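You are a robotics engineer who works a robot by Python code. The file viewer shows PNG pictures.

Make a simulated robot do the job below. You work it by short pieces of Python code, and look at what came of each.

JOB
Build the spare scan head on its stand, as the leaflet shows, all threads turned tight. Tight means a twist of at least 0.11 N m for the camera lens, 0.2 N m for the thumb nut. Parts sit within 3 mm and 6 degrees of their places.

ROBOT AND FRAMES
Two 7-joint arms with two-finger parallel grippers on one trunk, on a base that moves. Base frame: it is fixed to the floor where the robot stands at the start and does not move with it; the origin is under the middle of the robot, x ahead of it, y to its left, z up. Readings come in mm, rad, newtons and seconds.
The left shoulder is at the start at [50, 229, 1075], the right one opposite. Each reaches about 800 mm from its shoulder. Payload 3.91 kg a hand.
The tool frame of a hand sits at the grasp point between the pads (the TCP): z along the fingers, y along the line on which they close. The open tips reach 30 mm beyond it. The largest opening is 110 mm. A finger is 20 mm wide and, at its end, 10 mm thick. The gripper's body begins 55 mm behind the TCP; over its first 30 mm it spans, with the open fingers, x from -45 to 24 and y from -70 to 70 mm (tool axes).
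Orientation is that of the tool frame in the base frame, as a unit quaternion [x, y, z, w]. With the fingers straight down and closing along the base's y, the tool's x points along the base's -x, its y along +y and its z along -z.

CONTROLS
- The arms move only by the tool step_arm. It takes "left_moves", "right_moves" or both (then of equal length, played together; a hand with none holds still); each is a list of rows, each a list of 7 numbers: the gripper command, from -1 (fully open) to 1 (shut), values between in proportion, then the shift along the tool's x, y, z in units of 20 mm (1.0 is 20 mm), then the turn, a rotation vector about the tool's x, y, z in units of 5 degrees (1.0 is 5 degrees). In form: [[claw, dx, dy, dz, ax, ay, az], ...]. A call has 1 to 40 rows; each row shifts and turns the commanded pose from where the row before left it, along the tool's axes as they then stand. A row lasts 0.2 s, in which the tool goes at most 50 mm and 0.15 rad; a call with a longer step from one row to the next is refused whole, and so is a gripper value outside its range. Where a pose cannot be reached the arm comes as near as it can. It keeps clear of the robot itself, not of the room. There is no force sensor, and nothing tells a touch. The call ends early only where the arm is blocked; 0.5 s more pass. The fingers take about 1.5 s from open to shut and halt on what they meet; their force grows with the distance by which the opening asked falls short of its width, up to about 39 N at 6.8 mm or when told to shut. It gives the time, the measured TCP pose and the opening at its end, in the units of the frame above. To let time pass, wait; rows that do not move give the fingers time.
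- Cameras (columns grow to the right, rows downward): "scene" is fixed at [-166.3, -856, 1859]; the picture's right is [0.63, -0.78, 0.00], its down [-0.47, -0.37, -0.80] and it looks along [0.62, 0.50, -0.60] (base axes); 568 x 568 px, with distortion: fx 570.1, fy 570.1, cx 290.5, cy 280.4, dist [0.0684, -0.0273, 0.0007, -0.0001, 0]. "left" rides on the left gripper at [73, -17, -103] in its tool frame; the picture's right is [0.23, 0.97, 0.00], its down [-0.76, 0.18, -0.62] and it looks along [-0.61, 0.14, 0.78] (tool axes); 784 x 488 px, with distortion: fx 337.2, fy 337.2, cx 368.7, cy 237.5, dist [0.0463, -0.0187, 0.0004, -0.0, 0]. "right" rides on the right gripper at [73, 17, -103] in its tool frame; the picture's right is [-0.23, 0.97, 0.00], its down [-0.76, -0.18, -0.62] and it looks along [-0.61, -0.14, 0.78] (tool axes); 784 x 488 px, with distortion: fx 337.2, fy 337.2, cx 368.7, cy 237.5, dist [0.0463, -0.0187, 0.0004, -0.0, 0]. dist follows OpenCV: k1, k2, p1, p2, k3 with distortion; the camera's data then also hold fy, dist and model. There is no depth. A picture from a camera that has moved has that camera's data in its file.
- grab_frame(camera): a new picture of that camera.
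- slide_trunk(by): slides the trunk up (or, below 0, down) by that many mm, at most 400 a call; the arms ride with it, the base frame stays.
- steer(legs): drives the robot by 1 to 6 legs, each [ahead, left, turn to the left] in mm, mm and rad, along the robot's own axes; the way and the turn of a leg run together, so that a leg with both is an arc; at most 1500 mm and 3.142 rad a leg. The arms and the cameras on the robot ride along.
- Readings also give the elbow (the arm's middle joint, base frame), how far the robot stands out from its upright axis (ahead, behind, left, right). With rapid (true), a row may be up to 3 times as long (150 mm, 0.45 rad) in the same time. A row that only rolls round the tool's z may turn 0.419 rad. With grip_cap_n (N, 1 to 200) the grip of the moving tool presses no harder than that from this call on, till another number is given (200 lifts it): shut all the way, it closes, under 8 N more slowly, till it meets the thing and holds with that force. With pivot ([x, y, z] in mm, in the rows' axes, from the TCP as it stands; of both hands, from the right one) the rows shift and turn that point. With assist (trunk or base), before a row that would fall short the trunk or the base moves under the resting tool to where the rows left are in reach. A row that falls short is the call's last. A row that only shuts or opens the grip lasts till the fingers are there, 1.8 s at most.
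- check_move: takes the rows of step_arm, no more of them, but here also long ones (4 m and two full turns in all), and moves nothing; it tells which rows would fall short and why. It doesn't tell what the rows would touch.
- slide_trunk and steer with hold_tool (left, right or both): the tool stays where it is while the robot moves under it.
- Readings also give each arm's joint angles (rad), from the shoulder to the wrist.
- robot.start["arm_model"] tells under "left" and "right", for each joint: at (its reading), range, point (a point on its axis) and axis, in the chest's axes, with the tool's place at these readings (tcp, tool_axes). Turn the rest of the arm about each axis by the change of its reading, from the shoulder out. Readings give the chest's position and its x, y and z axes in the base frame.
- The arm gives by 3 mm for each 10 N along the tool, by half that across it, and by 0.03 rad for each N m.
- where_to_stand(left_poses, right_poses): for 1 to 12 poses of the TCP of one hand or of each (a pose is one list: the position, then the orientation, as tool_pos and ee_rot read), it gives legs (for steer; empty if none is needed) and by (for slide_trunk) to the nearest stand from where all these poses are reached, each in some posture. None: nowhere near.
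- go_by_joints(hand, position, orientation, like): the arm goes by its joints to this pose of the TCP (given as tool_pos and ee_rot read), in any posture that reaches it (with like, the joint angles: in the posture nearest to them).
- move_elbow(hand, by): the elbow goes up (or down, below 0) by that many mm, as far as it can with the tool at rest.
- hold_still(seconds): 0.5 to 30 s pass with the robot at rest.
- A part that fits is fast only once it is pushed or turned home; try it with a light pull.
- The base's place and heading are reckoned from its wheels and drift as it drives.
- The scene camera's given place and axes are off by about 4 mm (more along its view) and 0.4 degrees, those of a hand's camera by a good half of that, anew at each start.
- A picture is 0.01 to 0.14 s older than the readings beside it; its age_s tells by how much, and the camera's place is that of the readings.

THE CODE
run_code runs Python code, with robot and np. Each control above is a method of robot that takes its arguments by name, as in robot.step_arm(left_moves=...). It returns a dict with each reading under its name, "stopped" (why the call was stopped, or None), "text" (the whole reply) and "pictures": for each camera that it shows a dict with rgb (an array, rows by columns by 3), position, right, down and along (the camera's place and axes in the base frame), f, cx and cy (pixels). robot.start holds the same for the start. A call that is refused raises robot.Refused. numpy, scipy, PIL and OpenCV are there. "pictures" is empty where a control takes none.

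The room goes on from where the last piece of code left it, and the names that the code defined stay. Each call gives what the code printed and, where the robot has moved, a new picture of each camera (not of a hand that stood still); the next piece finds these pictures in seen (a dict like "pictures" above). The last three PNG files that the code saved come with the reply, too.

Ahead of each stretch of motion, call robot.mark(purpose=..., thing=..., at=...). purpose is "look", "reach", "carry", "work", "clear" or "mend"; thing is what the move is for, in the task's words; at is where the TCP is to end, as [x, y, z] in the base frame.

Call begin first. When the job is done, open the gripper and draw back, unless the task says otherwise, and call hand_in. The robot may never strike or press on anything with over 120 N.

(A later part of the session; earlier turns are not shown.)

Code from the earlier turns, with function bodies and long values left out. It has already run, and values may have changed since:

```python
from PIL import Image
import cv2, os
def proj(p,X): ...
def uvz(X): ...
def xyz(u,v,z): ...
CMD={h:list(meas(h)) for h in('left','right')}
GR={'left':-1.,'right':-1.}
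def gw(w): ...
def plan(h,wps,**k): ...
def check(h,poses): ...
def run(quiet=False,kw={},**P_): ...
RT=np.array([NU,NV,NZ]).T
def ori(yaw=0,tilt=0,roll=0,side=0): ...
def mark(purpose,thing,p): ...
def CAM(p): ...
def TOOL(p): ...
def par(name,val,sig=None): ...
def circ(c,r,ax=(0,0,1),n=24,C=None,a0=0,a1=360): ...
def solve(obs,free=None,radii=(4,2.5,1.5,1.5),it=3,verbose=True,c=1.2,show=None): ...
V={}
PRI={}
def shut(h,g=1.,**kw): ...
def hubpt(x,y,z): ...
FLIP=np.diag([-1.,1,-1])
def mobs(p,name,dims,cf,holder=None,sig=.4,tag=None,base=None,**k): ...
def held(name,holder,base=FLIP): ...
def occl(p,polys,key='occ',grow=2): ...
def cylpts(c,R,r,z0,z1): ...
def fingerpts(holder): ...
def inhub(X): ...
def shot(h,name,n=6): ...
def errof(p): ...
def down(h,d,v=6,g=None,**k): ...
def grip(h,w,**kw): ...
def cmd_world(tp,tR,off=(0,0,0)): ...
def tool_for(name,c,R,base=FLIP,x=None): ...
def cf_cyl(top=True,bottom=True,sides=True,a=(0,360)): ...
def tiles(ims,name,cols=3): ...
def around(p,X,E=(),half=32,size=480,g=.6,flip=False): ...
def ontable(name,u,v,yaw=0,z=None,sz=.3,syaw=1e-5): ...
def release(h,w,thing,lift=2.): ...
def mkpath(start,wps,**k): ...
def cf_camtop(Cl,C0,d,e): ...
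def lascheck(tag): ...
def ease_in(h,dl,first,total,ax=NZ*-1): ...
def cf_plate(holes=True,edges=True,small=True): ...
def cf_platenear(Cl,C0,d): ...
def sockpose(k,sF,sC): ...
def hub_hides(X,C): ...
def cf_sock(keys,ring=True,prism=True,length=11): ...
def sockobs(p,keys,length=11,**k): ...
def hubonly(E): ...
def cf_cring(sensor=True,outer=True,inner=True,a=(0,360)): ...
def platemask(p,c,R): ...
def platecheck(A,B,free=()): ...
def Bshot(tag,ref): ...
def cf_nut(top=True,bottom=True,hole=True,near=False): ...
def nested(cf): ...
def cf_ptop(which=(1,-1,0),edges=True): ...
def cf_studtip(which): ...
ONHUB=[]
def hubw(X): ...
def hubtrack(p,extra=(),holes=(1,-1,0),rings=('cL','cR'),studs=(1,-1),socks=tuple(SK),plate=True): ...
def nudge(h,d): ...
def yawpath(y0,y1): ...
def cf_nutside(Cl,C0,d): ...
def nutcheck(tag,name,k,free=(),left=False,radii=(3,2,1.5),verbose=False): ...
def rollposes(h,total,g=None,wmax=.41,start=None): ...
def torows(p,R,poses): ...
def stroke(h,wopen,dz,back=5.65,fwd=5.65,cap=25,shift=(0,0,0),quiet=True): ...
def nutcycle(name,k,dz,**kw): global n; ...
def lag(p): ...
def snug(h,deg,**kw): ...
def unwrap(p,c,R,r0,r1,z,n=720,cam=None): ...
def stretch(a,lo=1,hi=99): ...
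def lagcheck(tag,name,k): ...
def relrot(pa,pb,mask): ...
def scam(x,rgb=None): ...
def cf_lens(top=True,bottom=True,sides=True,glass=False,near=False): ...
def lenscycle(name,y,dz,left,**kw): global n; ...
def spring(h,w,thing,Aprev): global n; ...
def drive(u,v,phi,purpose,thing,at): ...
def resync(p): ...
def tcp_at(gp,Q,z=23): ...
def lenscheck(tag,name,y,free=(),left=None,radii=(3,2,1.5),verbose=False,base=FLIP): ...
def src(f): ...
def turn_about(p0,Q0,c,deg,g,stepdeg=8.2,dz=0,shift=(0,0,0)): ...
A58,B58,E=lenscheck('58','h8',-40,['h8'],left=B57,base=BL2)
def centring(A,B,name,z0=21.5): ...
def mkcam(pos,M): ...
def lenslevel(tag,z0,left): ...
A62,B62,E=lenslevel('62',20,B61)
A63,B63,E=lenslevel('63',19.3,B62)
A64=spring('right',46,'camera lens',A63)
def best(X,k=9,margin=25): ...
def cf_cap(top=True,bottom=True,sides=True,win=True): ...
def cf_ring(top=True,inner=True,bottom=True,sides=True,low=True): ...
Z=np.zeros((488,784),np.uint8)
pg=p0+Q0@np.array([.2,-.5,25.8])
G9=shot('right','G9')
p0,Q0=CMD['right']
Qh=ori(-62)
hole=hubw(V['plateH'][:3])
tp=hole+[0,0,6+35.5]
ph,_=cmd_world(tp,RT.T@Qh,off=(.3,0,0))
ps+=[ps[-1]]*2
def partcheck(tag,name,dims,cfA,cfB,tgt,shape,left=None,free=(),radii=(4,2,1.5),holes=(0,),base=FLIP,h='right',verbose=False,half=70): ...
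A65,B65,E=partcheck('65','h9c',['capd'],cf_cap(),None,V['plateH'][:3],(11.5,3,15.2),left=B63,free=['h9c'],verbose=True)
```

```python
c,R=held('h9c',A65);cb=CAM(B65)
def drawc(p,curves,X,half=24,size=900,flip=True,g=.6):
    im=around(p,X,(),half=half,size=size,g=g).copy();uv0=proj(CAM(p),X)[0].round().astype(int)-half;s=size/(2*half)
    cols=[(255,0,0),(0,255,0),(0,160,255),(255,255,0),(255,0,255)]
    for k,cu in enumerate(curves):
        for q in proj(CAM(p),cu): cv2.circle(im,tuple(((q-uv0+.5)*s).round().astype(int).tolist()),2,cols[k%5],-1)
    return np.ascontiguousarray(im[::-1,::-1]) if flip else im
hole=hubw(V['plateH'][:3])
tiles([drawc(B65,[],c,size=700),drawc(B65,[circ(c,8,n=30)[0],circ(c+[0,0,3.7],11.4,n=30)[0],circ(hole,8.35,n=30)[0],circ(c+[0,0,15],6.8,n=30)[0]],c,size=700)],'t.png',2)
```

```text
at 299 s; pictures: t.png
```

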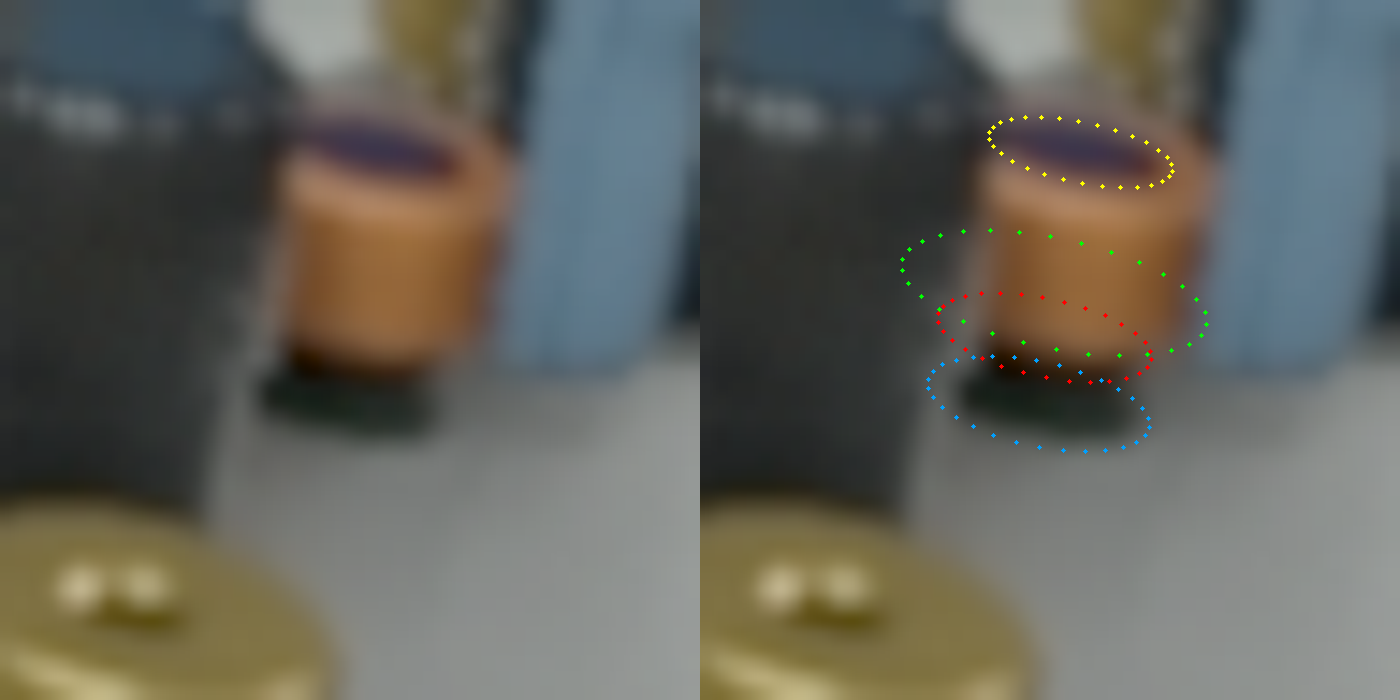

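```python
mark('carry','orange cap',CMD['right'][0]-[0,0,12])
ease_in('right',xyz(.1,-.95,0),4,11.5)
A66,B66,E=partcheck('66','h9c',['capd'],cf_cap(bottom=False),None,V['plateH'][:3],(11.5,3,15.2),left=B65,holes=());n=67
```

```text
right t 300.2 uvz [ 789.67  161.82 1079.1 ] err [ 0.24 -1.5   2.15] rot err deg [-0.02  0.16  0.06] w 21.4 q [2.307, -0.035, -1.913, 1.283, 2.379, -1.501, 2.569] elbow [ 752.24 -136.95 1275.8 ] chest z 1073.1
66 part vs target [-0.02 -0.18 -2.43] axis [-0.22 -0.02] in hand [-0.2  -0.18 35.55 -0.   -0.01  0.  ] err [0.12 1.01 3.12] [ 0.02 -0.21 -0.02] w 21.4 q7 2.569
at 300 s; pictures: scene, right, t.png
```

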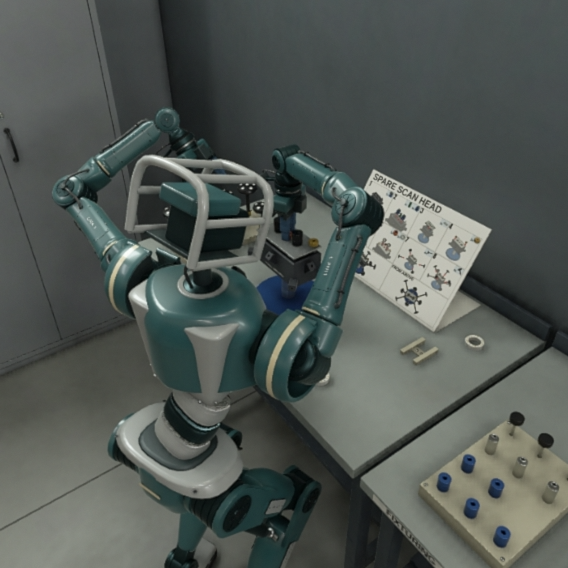

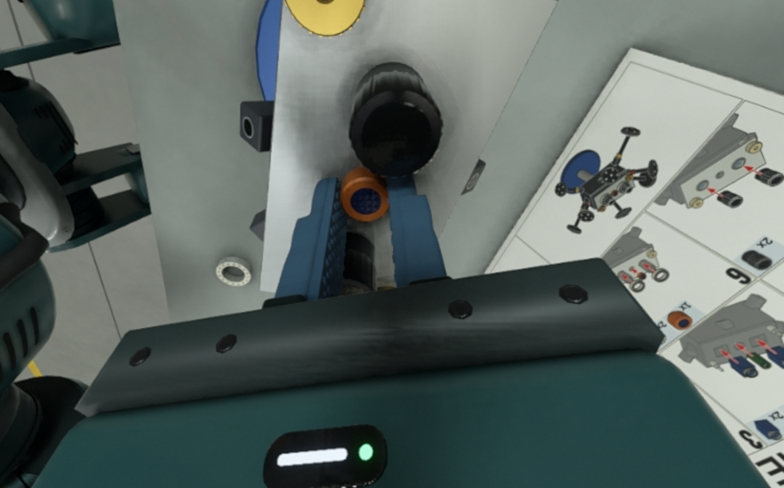

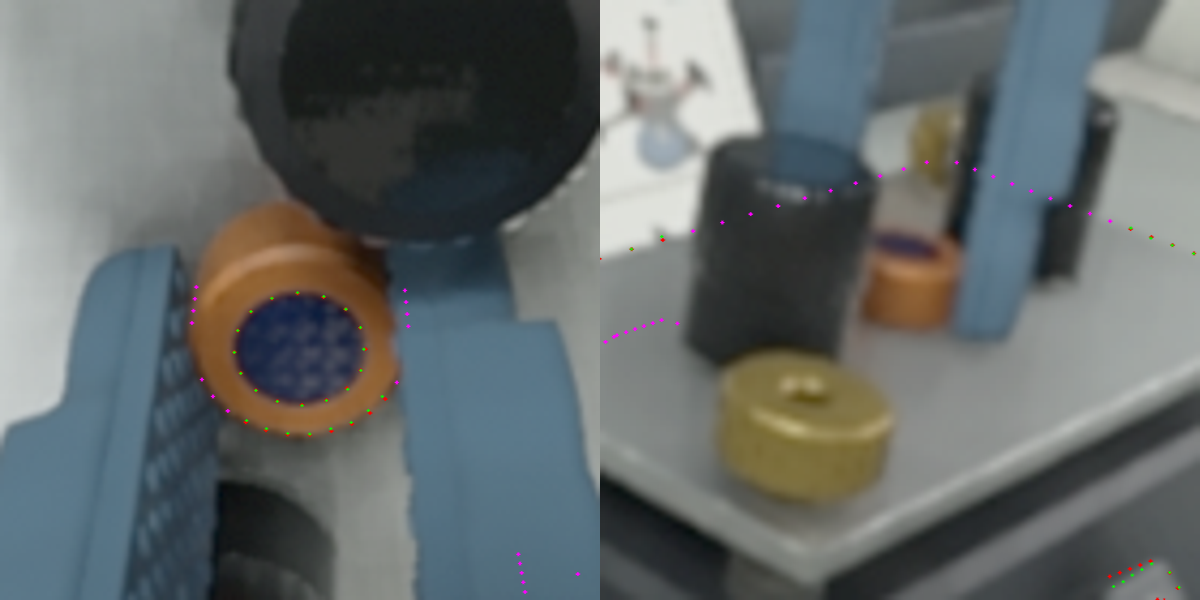

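```python
mark('work','orange cap',CMD['right'][0]-[0,0,5])
down('right',5,v=3)
A67,B67,E=partcheck('67','h9c',['capd'],cf_cap(bottom=False),None,V['plateH'][:3],(11.5,3,15.2),left=B66,holes=());n=68
c=hubw(V['plateH'][:3])+[0,0,5]
tiles([drawc(B66,[],c,size=700),drawc(B67,[],c,size=700)],'t2.png',2)
```

```text
right t 301.2 uvz [ 789.58  161.79 1079.1 ] err [ 0.14 -1.53  7.15] rot err deg [-0.11  0.23  0.06] w 21.4 q [2.307, -0.033, -1.911, 1.283, 2.377, -1.499, 2.571] elbow [ 750.19 -135.55 1275.9 ] chest z 1073.4
67 part vs target [-0.03 -0.19 -2.43] axis [-0.25 -0.19] in hand [-0.2  -0.18 35.55 -0.   -0.01  0.  ] err [0.09 0.89 8.12] [ 0.2  -0.24 -0.04] w 21.4 q7 2.571
at 301 s; pictures: scene, t.png, t2.png
```

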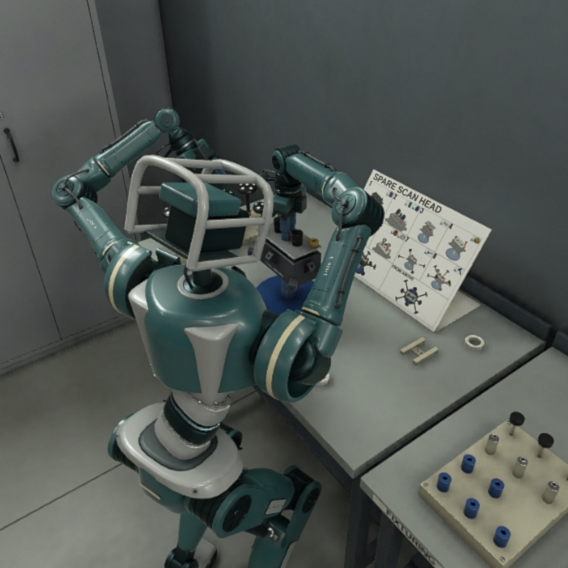

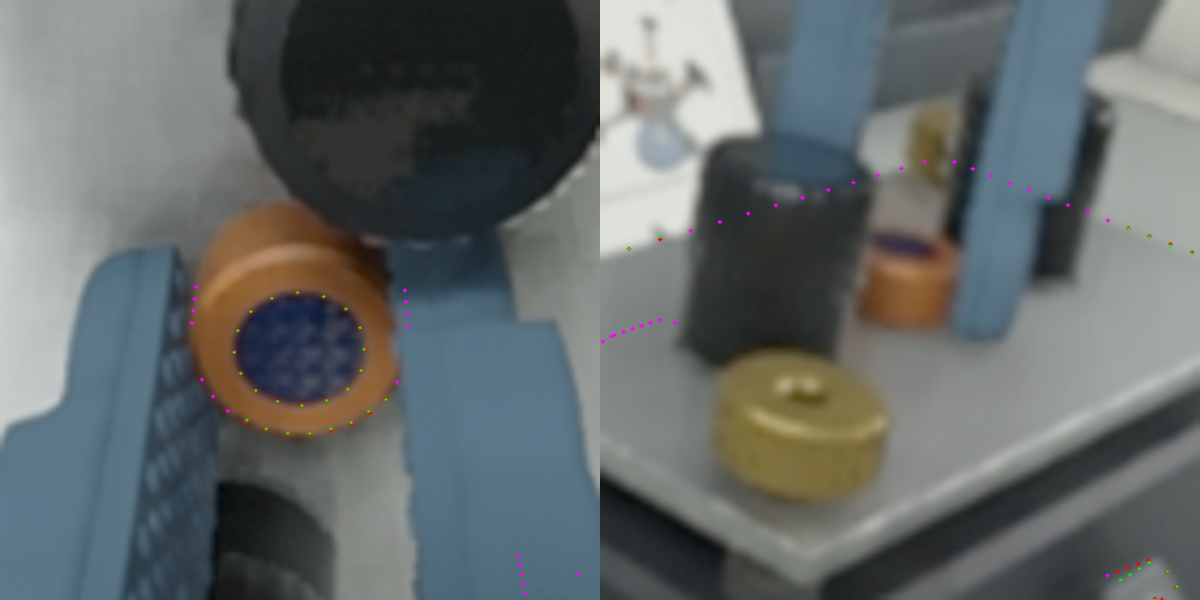

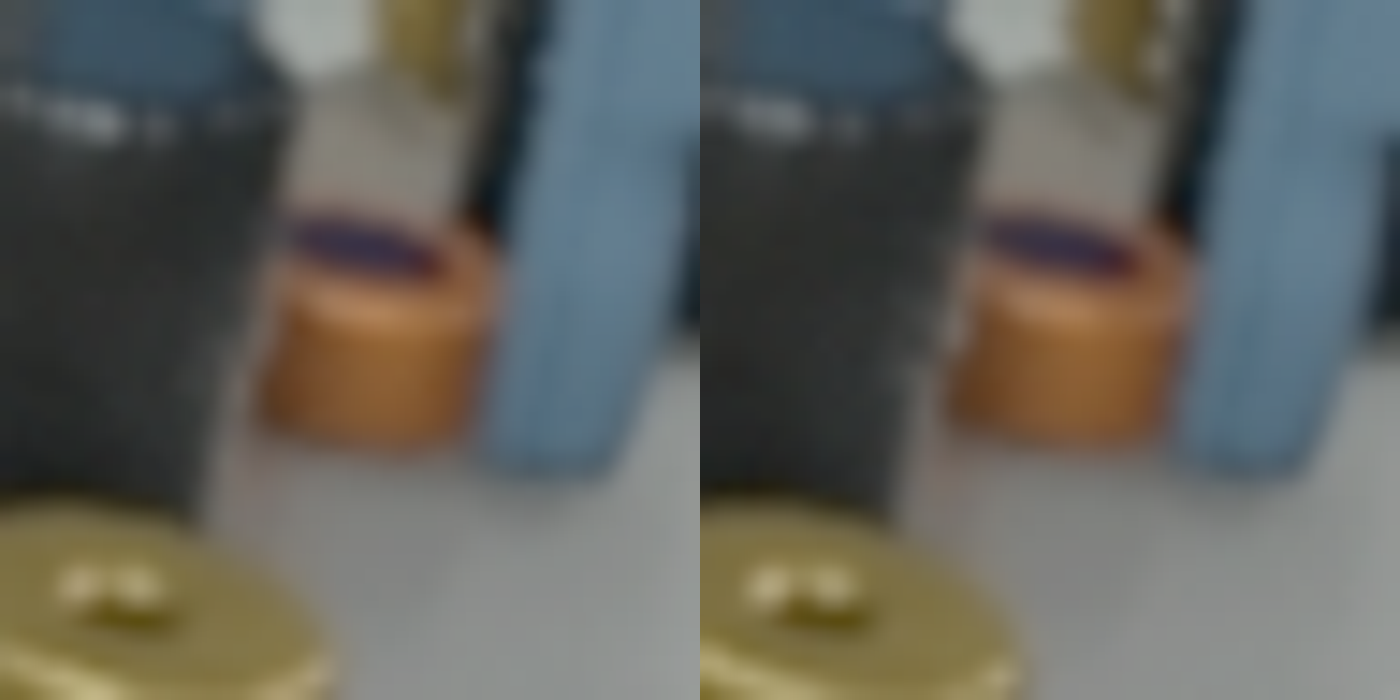

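```python
mark('work','orange cap',CMD['right'][0]+[0,0,9.6])
down('right',-9.6,v=5)
A68,B68,E=partcheck('68','h9c',['capd'],cf_cap(bottom=False),None,V['plateH'][:3],(11.5,3,15.2),left=B67,holes=());n=69
tiles([drawc(B67,[],c,size=700),drawc(B68,[],c,size=700)],'t2.png',2)
```

```text
right t 302.1 uvz [ 789.74  161.94 1079.1 ] err [ 0.31 -1.38 -2.45] rot err deg [0.   0.   0.06] w 21.4 q [2.306, -0.035, -1.909, 1.281, 2.377, -1.508, 2.571] elbow [ 752.12 -133.56 1276.4 ] chest z 1072.4
68 part vs target [-0.04 -0.24 -2.49] axis [-0.14  0.06] in hand [-0.2  -0.18 35.55 -0.   -0.01  0.  ] err [ 0.15  1.   -1.54] [-0.06 -0.13 -0.03] w 21.4 q7 2.571
at 302 s; pictures: scene, t.png, t2.png
```

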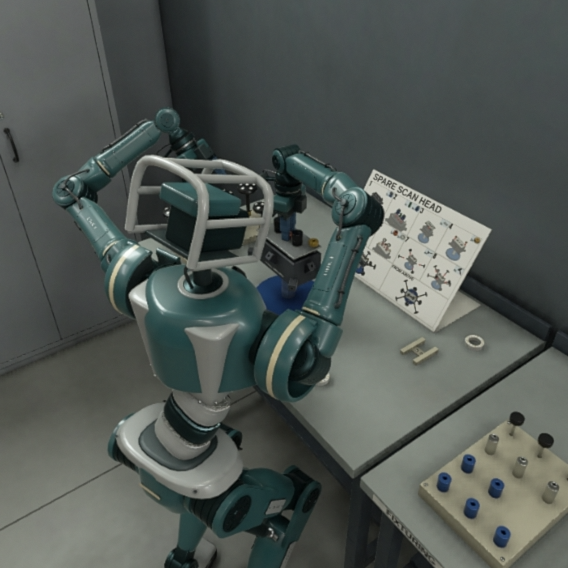

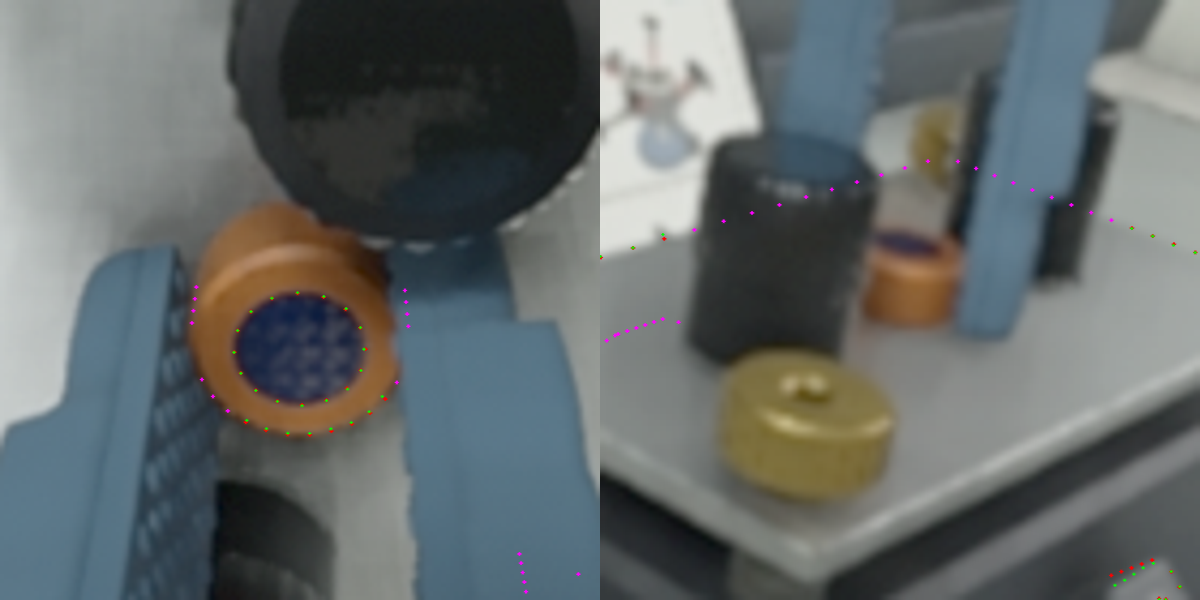

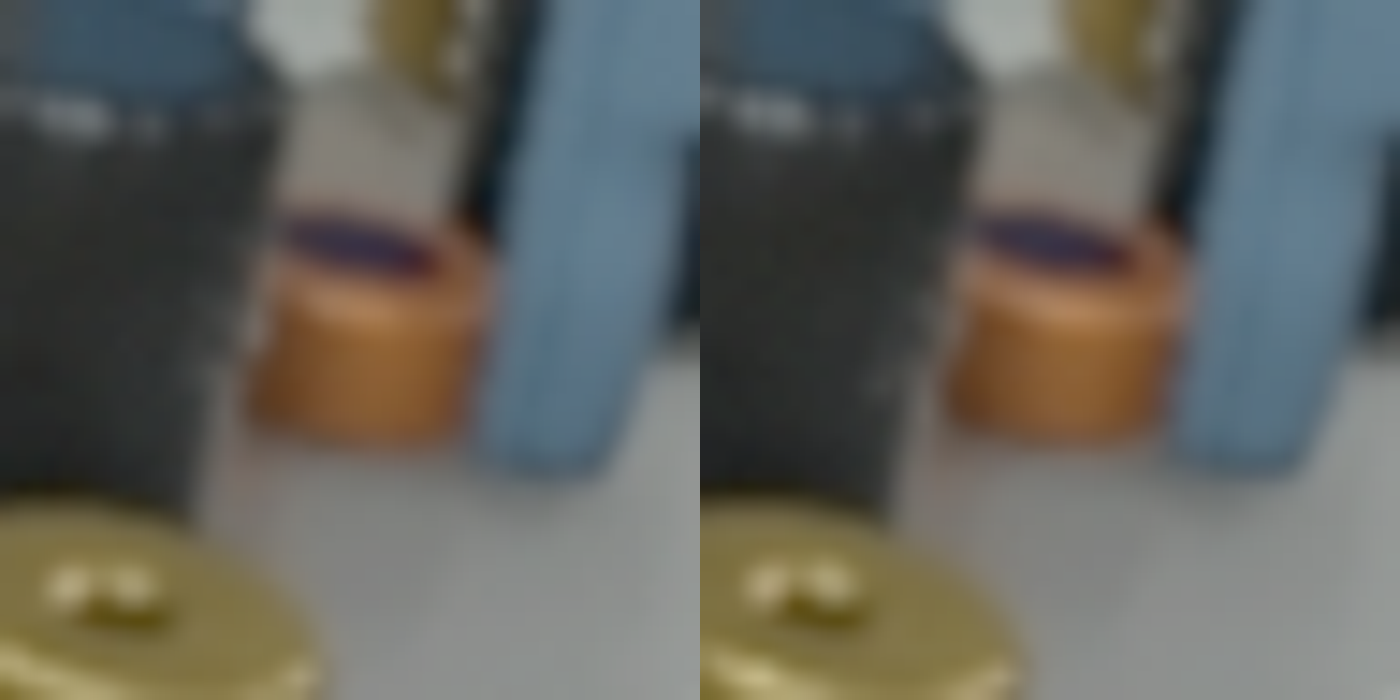

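```python
ONHUB.append(cylpts(np.array([0,-.4,19.6]),np.eye(3),11.5,0,12.6))
p0,Q0=CMD['right'];Qr=ori(85);g=gw(64)
pr,_=cmd_world(V['ring2'][:3]+[0,0,32.3],RT.T@Qr)
mark('clear','orange cap',p0+[0,0,50])
ps=[(p0,Q0,gw(31))]
ps+=plan('right',[(p0+[0,0,56],Q0,gw(31),30),(xyz(850,20,1140),ori(-20),g),(xyz(965,-220,1085),ori(45),g),(pr+[0,0,110],Qr,g),(pr+[0,0,26],Qr,g,34)],blend=34,w=.14)
ps+=[ps[-1]]*2
print(len(ps),check('right',ps));print(np.array([uvz(x[0]) for x in ps]).round().tolist())
```

```text
27 every row is in reach
[[789.0, 163.0, 1082.0], [789.0, 163.0, 1091.0], [790.0, 163.0, 1116.0], [798.0, 144.0, 1138.0], [809.0, 117.0, 1138.0], [820.0, 91.0, 1139.0], [832.0, 64.0, 1139.0], [843.0, 37.0, 1139.0], [855.0, 9.0, 1137.0], [869.0, -20.0, 1131.0], [883.0, -49.0, 1124.0], [897.0, -78.0, 1118.0], [911.0, -107.0, 1111.0], [925.0, -136.0, 1104.0], [939.0, -165.0, 1098.0], [953.0, -194.0, 1091.0], [969.0, -216.0, 1080.0], [988.0, -229.0, 1062.0], [1009.0, -238.0, 1042.0], [1030.0, -246.0, 1022.0], [1051.0, -255.0, 1001.0], [1069.0, -262.0, 970.0], [1072.0, -263.0, 937.0], [1072.0, -263.0, 907.0], [1072.0, -263.0, 897.0], [1072.0, -263.0, 897.0], [1072.0, -263.0, 897.0]]
at 302 s; pictures: scene
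```

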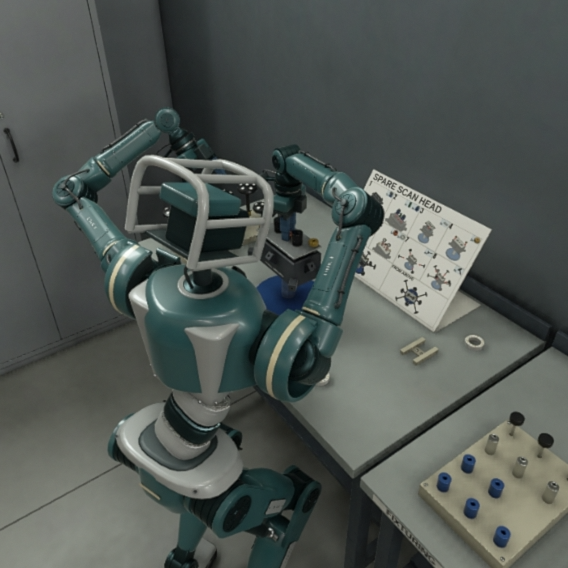

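```python
run(right=ps[:4],quiet=True) if False else None
run(right=ps[:1],quiet=True)
mark('reach','ring light',pr)
run(right=ps[1:])
R10=shot('right','R10')
ontable('ringN',*V['ring2'][:2],sz=.5)
E=[mobs(R10,'ringN',['ringd'],cf_ring(),occ=Z)]
solve(E,free=['ringN'],radii=(6,4,2,1.5));tp,tR=TOOL(R10);print('ring in tool',tR.T@(V['ringN'][:3]-tp),V['ringN'][:3]-V['ring2'][:3],errof(R10))
tiles([around(R10,V['ringN'][:3]+[0,0,6],E,half=75,size=750,g=1)],'t.png',1)
```

```text
right t 308.2 uvz [1072.76 -264.56  896.1 ] err [ 0.66 -1.31 -1.1 ] rot err deg [ 0.16 -0.03  0.02] w 64.2 q [1.759, 0.937, -1.843, 1.161, 1.717, -1.504, -0.948] elbow [ 802.85 -398.89 1104.7 ] chest z 1070.5
ringN [1070.95 -263.02  838.58    0.      0.      0.  ] +- [0.05 0.1  0.21 0.   0.   0.  ]
R10/ringN n58 0.22
ring in tool [-1.73  1.11 57.6 ] [-0.84  0.96 -0.32] (array([-0.08, -0.82, -1.01]), array([-0.05, -0.2 , -0.05]))
at 308 s; pictures: scene, right, t.png
```

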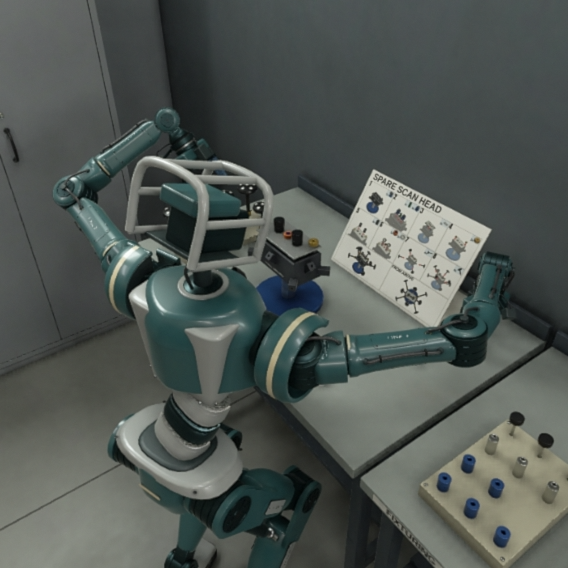

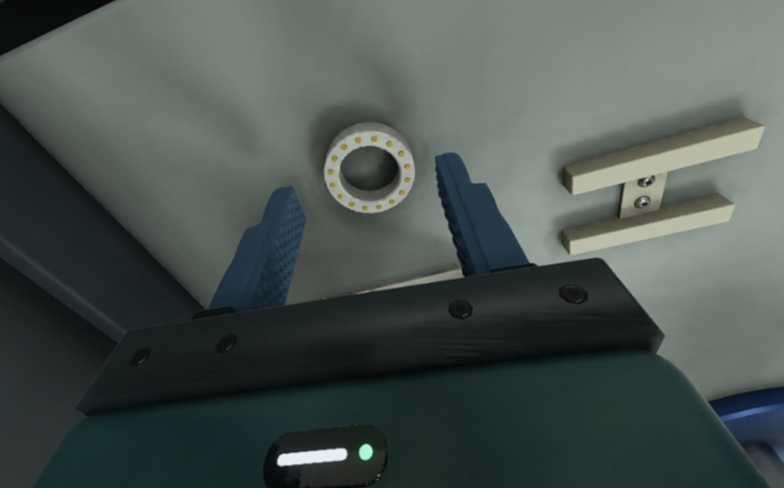

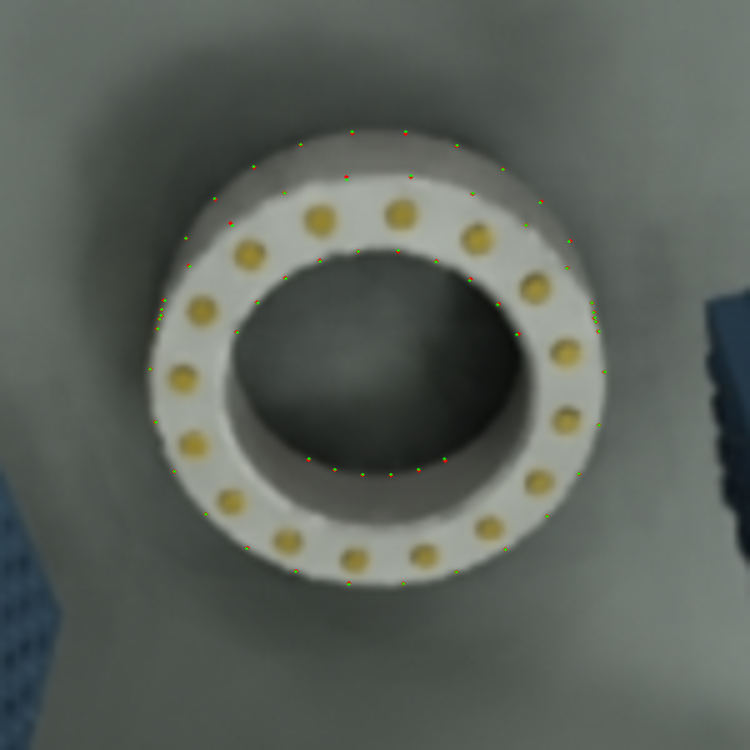

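```python
p0,Q0=CMD['right'];pg=p0+Q0@np.array([-1.6,1.0,25.6])
run(right=plan('right',[(pg,Q0,GR['right'])],v=16),quiet=True);shut('right')
G10=shot('right','G10');par('h10',[0,0,32,0,0,0],[1,1,.6,.4,.4,1e-5])
E=[mobs(G10,'h10',['ringd'],cf_ring(),G10)]
solve(E,free=['h10'],radii=(4,2,1.5));print(errof(G10),TOOL(G10)[0])
tiles([around(G10,held('h10',G10)[0]+[0,0,6],E,half=85,size=750,g=1)],'t.png',1)
p0,Q0=CMD['right'];Qh=ori(102)
tp=hubpt(0,-40.05,62+32);ph,_=cmd_world(tp,RT.T@Qh,off=(.3,0,0))
ps=plan('right',[(p0+[0,0,70],Q0,1),(xyz(965,-225,1060),Q0,1),(xyz(830,20,1140),Qh,1),(ph+[0,0,16],Qh,1,30),(ph,Qh,1,16)],blend=34);ps+=[ps[-1]]*2
print(len(ps),check('right',ps));print(np.array([uvz(x[0]) for x in ps]).round().tolist())
```

```text
width 43.9 t 310.4
h10 [ 0.95 -0.11 31.74  0.01  0.06  0.  ] +- [0.15 0.08 0.25 0.28 0.21 0.  ]
G10/h10 n44 0.23
(array([ 0.24, -0.64, -0.03]), array([-0.02, -0.23, -0.06])) [1071.17 -262.94  871.57]
21 every row is in reach
[[1071.0, -262.0, 884.0], [1071.0, -261.0, 920.0], [1057.0, -257.0, 957.0], [1030.0, -248.0, 987.0], [1004.0, -238.0, 1017.0], [977.0, -228.0, 1046.0], [953.0, -203.0, 1067.0], [934.0, -169.0, 1078.0], [915.0, -135.0, 1089.0], [896.0, -100.0, 1101.0], [877.0, -66.0, 1112.0], [858.0, -32.0, 1123.0], [840.0, 3.0, 1134.0], [825.0, 34.0, 1139.0], [814.0, 62.0, 1139.0], [804.0, 89.0, 1138.0], [793.0, 116.0, 1138.0], [790.0, 125.0, 1126.0], [790.0, 125.0, 1121.0], [790.0, 125.0, 1121.0], [790.0, 125.0, 1121.0]]
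at 310 s; pictures: scene, right, t.png
```

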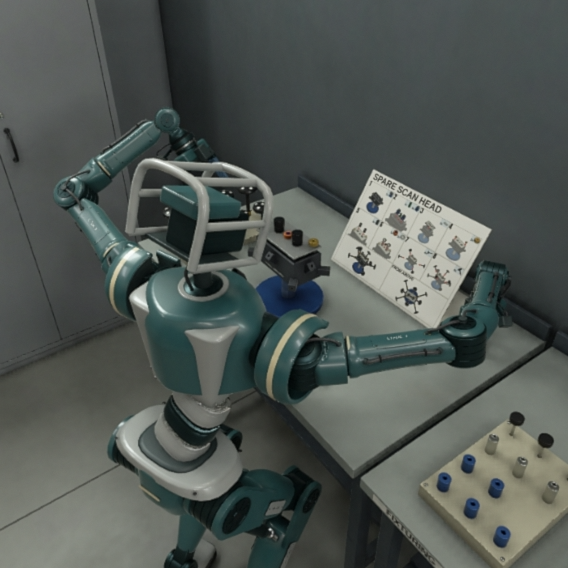

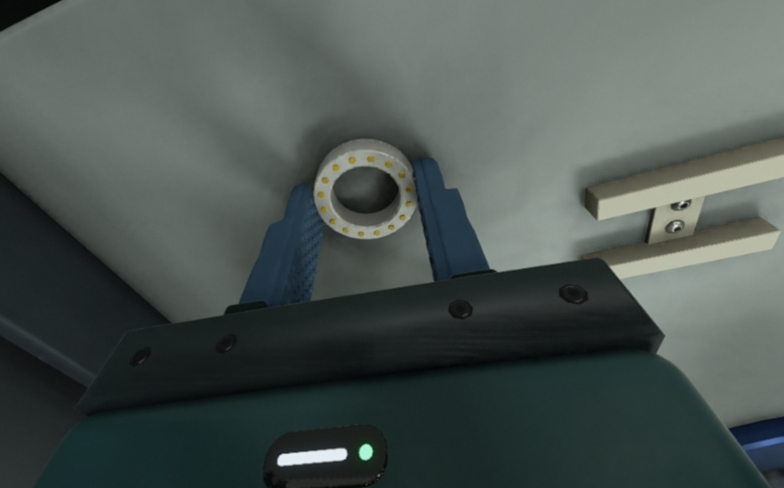

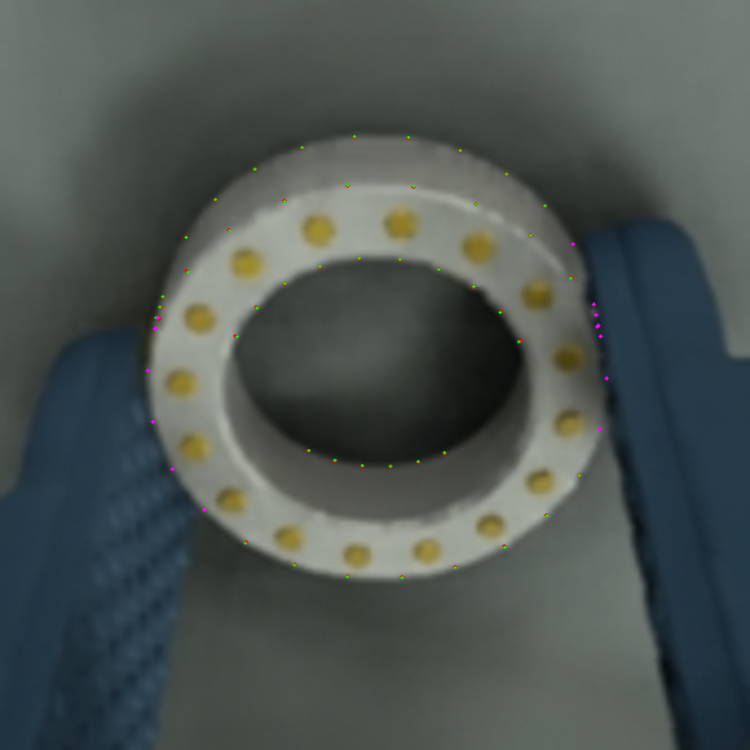

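```python
tp=hubpt(0,-40.05,62)-(RT.T@Qh)@V['h10'][:3];ph,_=cmd_world(tp,RT.T@Qh,off=(.3,0,0))
ps=plan('right',[(p0+[0,0,70],Q0,1),(xyz(965,-225,1060),Q0,1),(xyz(830,20,1140),Qh,1),(ph+[0,0,16],Qh,1,30),(ph,Qh,1,16)],blend=34);ps+=[ps[-1]]*2
mark('carry','ring light',ph-[0,0,42])
run(right=ps)
par('lensR',[-.05,-40.02,19.3,0,0,0],[.1,.1,.2,.1,.1,1e-5]);par('lensL',[-.2,40.02,19.3,0,0,0],[.1,.1,.2,.1,.1,1e-5])
def ringcheck(tag,name,lens,left,free=(),radii=(4,2,1.5),verbose=False):
    A=shot('right','A'+tag);PRI['d_A'+tag]=(np.zeros(6),np.array([.8,.8,.8,.15,.15,.3]))
    c,R=held(name,A);N=[cylpts(c,R,23,-.5,10.6)]
    E=hubtrack(A,N,studs=(),rings=(),holes=())+[mobs(A,name,['ringd'],cf_ring(low=False,inner=False),A,occ=Z)]
    fr=['d_A'+tag]+list(free);B=None
    if left is not None:
        B=Bshot(tag,left);fp=fingerpts(A);E+=hubtrack(B,N+fp,holes=(),rings=(),studs=());fr+=['d_B'+tag]
        E+=[mobs(B,name,['ringd'],cf_ring(low=False,inner=False),A,occ=occl(B,fp+[hubw(x) for x in ONHUB if (hubw(x).mean(0)-c)[:2]@(CAM(B)['position']-c)[:2]>2000],key=None))]
    solve(E,free=fr,radii=radii,verbose=verbose)
    c,R=held(name,A);print(tag,'ring vs lens foot',inhub(c)-V[lens][:3],'axis',np.degrees(R[:2,2]),'in hand',V[name],'err',*errof(A),'w',A['w'],'q7',A['q'][6])
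    lt=circ(hubw(V[lens][:3]+[0,0,37.2]),13.7,n=40)[0]
    a=around(A,c+[0,0,5],E,half=85,size=680,g=.8).copy();uv0=proj(CAM(A),c+[0,0,5])[0].round().astype(int)-85
    for q in proj(CAM(A),lt): cv2.circle(a,tuple(((q-uv0+.5)*4).round().astype(int).tolist()),1,(0,200,255),-1)
    tiles([a]+([around(B,c+[0,0,0],E,half=56,size=672,flip=True)] if B is not None else []),'t.png',2)
    return A,B,E
A69,B69,E=ringcheck('69','h10','lensR',B68,free=['h10'],verbose=True);n=70
```

```text
right t 314.7 uvz [ 790.93  123.86 1120.9 ] err [ 1.34 -1.67 -0.21] rot err deg [ 0.08 -0.08  0.21] w 43.9 q [2.187, 0.113, -1.611, 1.356, 2.166, -1.726, -0.169] elbow [ 784.83 -169.28 1253.7 ] chest z 1075.2
d_A69 [ 0.19  0.46 -0.37 -0.14  0.02  0.01] +- [0.13 0.2  0.13 0.1  0.07 0.03]
d_B69 [ 0.61  0.44 -0.55  0.01 -0.03  0.02] +- [0.24 0.19 0.24 0.04 0.06 0.05]
h10 [ 0.7  -0.08 31.91  0.51  0.91  0.  ] +- [0.11 0.09 0.17 0.29 0.24 0.  ]
A69/plate n12 0.40; A69/sock n59 0.36; A69/sring n35 0.17; A69/h10 n27 0.56; B69/plate n16 0.50; B69/sock n93 0.52; B69/sring n48 0.17; B69/h10 n19 0.67
69 ring vs lens foot [ 0.87 -0.08 42.46] axis [-0.67  0.89] in hand [ 0.7  -0.08 31.91  0.51  0.91  0.  ] err [ 1.22 -0.22 -0.08] [-0.1   0.01 -0.22] w 43.9 q7 -0.169
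at 315 s; pictures: scene, right, t.png
```

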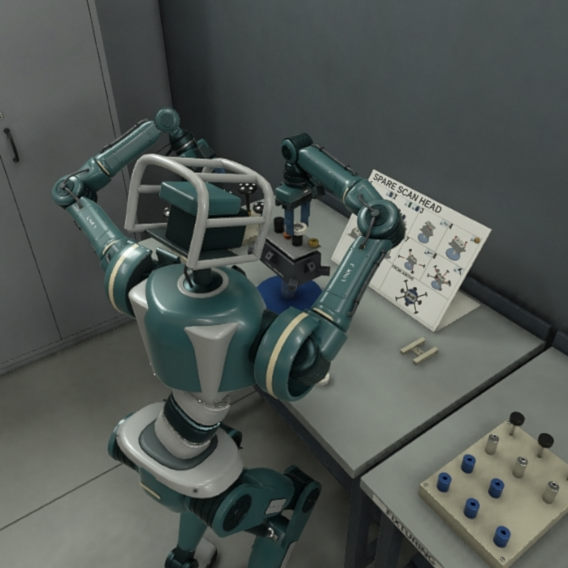

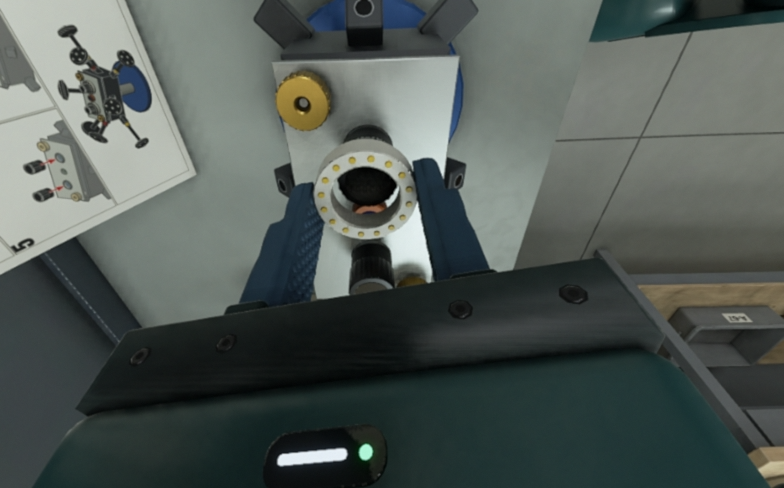

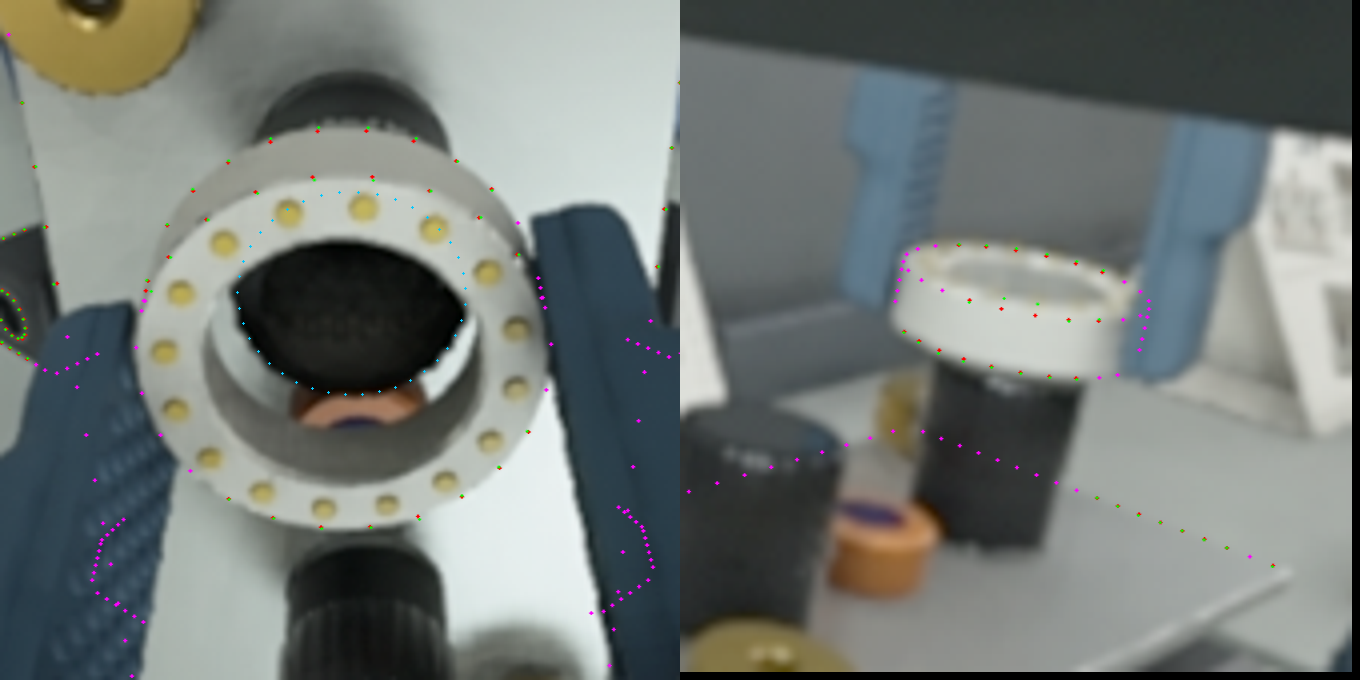

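```python
V['h10'][:]=[.85,-.1,31.8,.1,.3,0]
ease_in('right',xyz(-.8,0,0),3.6,11)
A70,B70,E=ringcheck('70','h10','lensR',B69);n=71
```

```text
right t 316.2 uvz [ 789.93  124.83 1109.5 ] err [ 1.14 -0.7  -0.61] rot err deg [ 0.08 -0.08  0.21] w 43.9 q [2.185, 0.119, -1.635, 1.382, 2.169, -1.693, -0.164] elbow [ 785.23 -168.86 1254.5 ] chest z 1074.9
70 ring vs lens foot [ 0.27  0.21 32.36] axis [-0.2  0.4] in hand [ 0.85 -0.1  31.8   0.1   0.3   0.  ] err [1.32 0.22 0.72] [-0.12 -0.04 -0.22] w 43.9 q7 -0.164
at 316 s; pictures: scene, right, t.png
```

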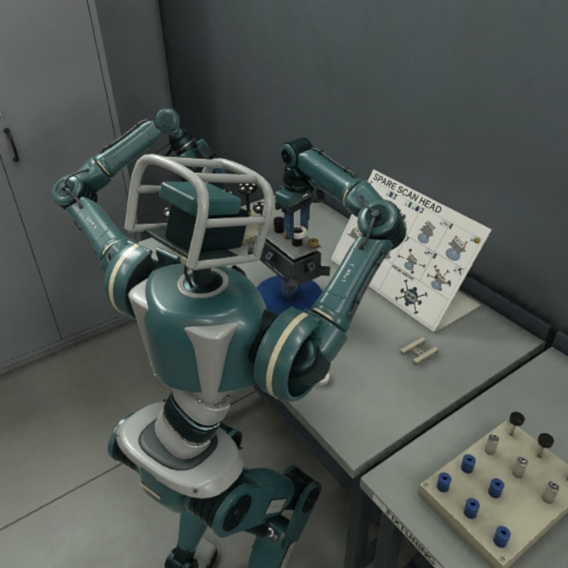

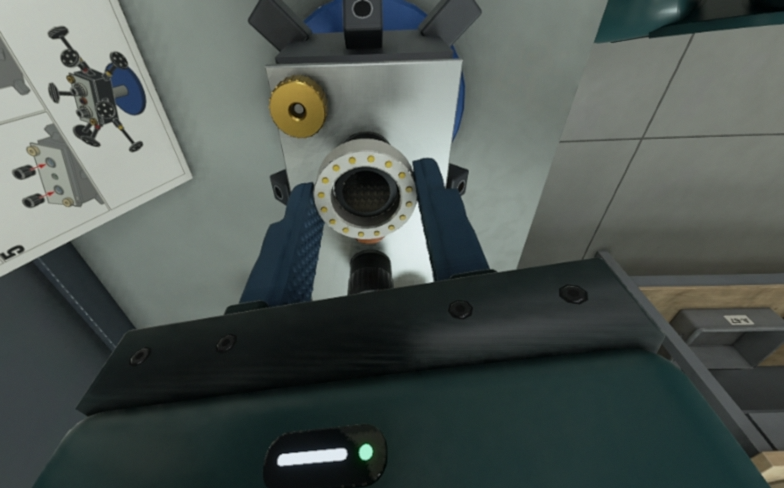

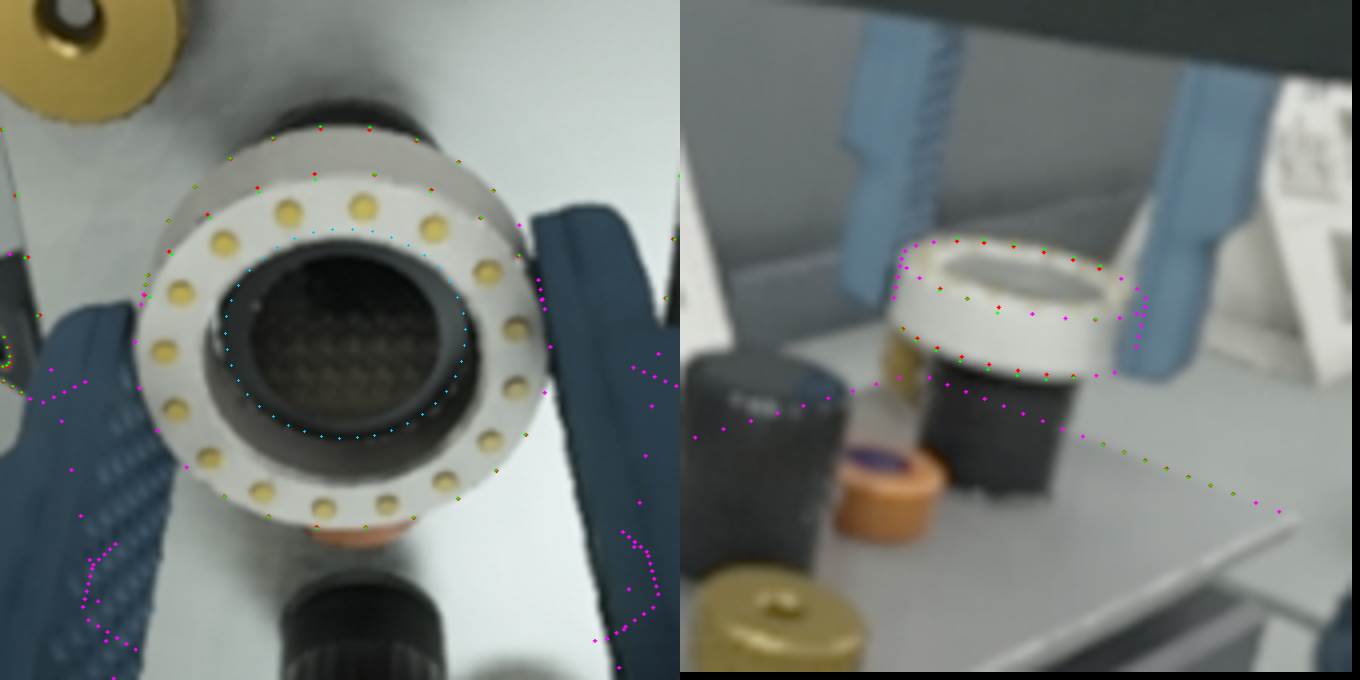

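```python
def cropz(p,box,s,rot=0,g=.8):
    im=Image.fromarray((255*(np.clip(p['rgb'],0,255)/255.)**g).astype(np.uint8)).crop(box);im=im.resize((int(im.width*s),int(im.height*s)),Image.BICUBIC)
    return np.array(im.rotate(rot,Image.BICUBIC))
tiles([cropz(A64,(575,0,735,160),5,rot=115),cropz(A64,(625,100,784,259),5,rot=115),cropz(A58,(470,95,600,225),6.1,rot=150),cropz(A62,(575,0,735,160),5,rot=115)],'t.png',2)
```

```text
at 316 s; pictures: t.png
```

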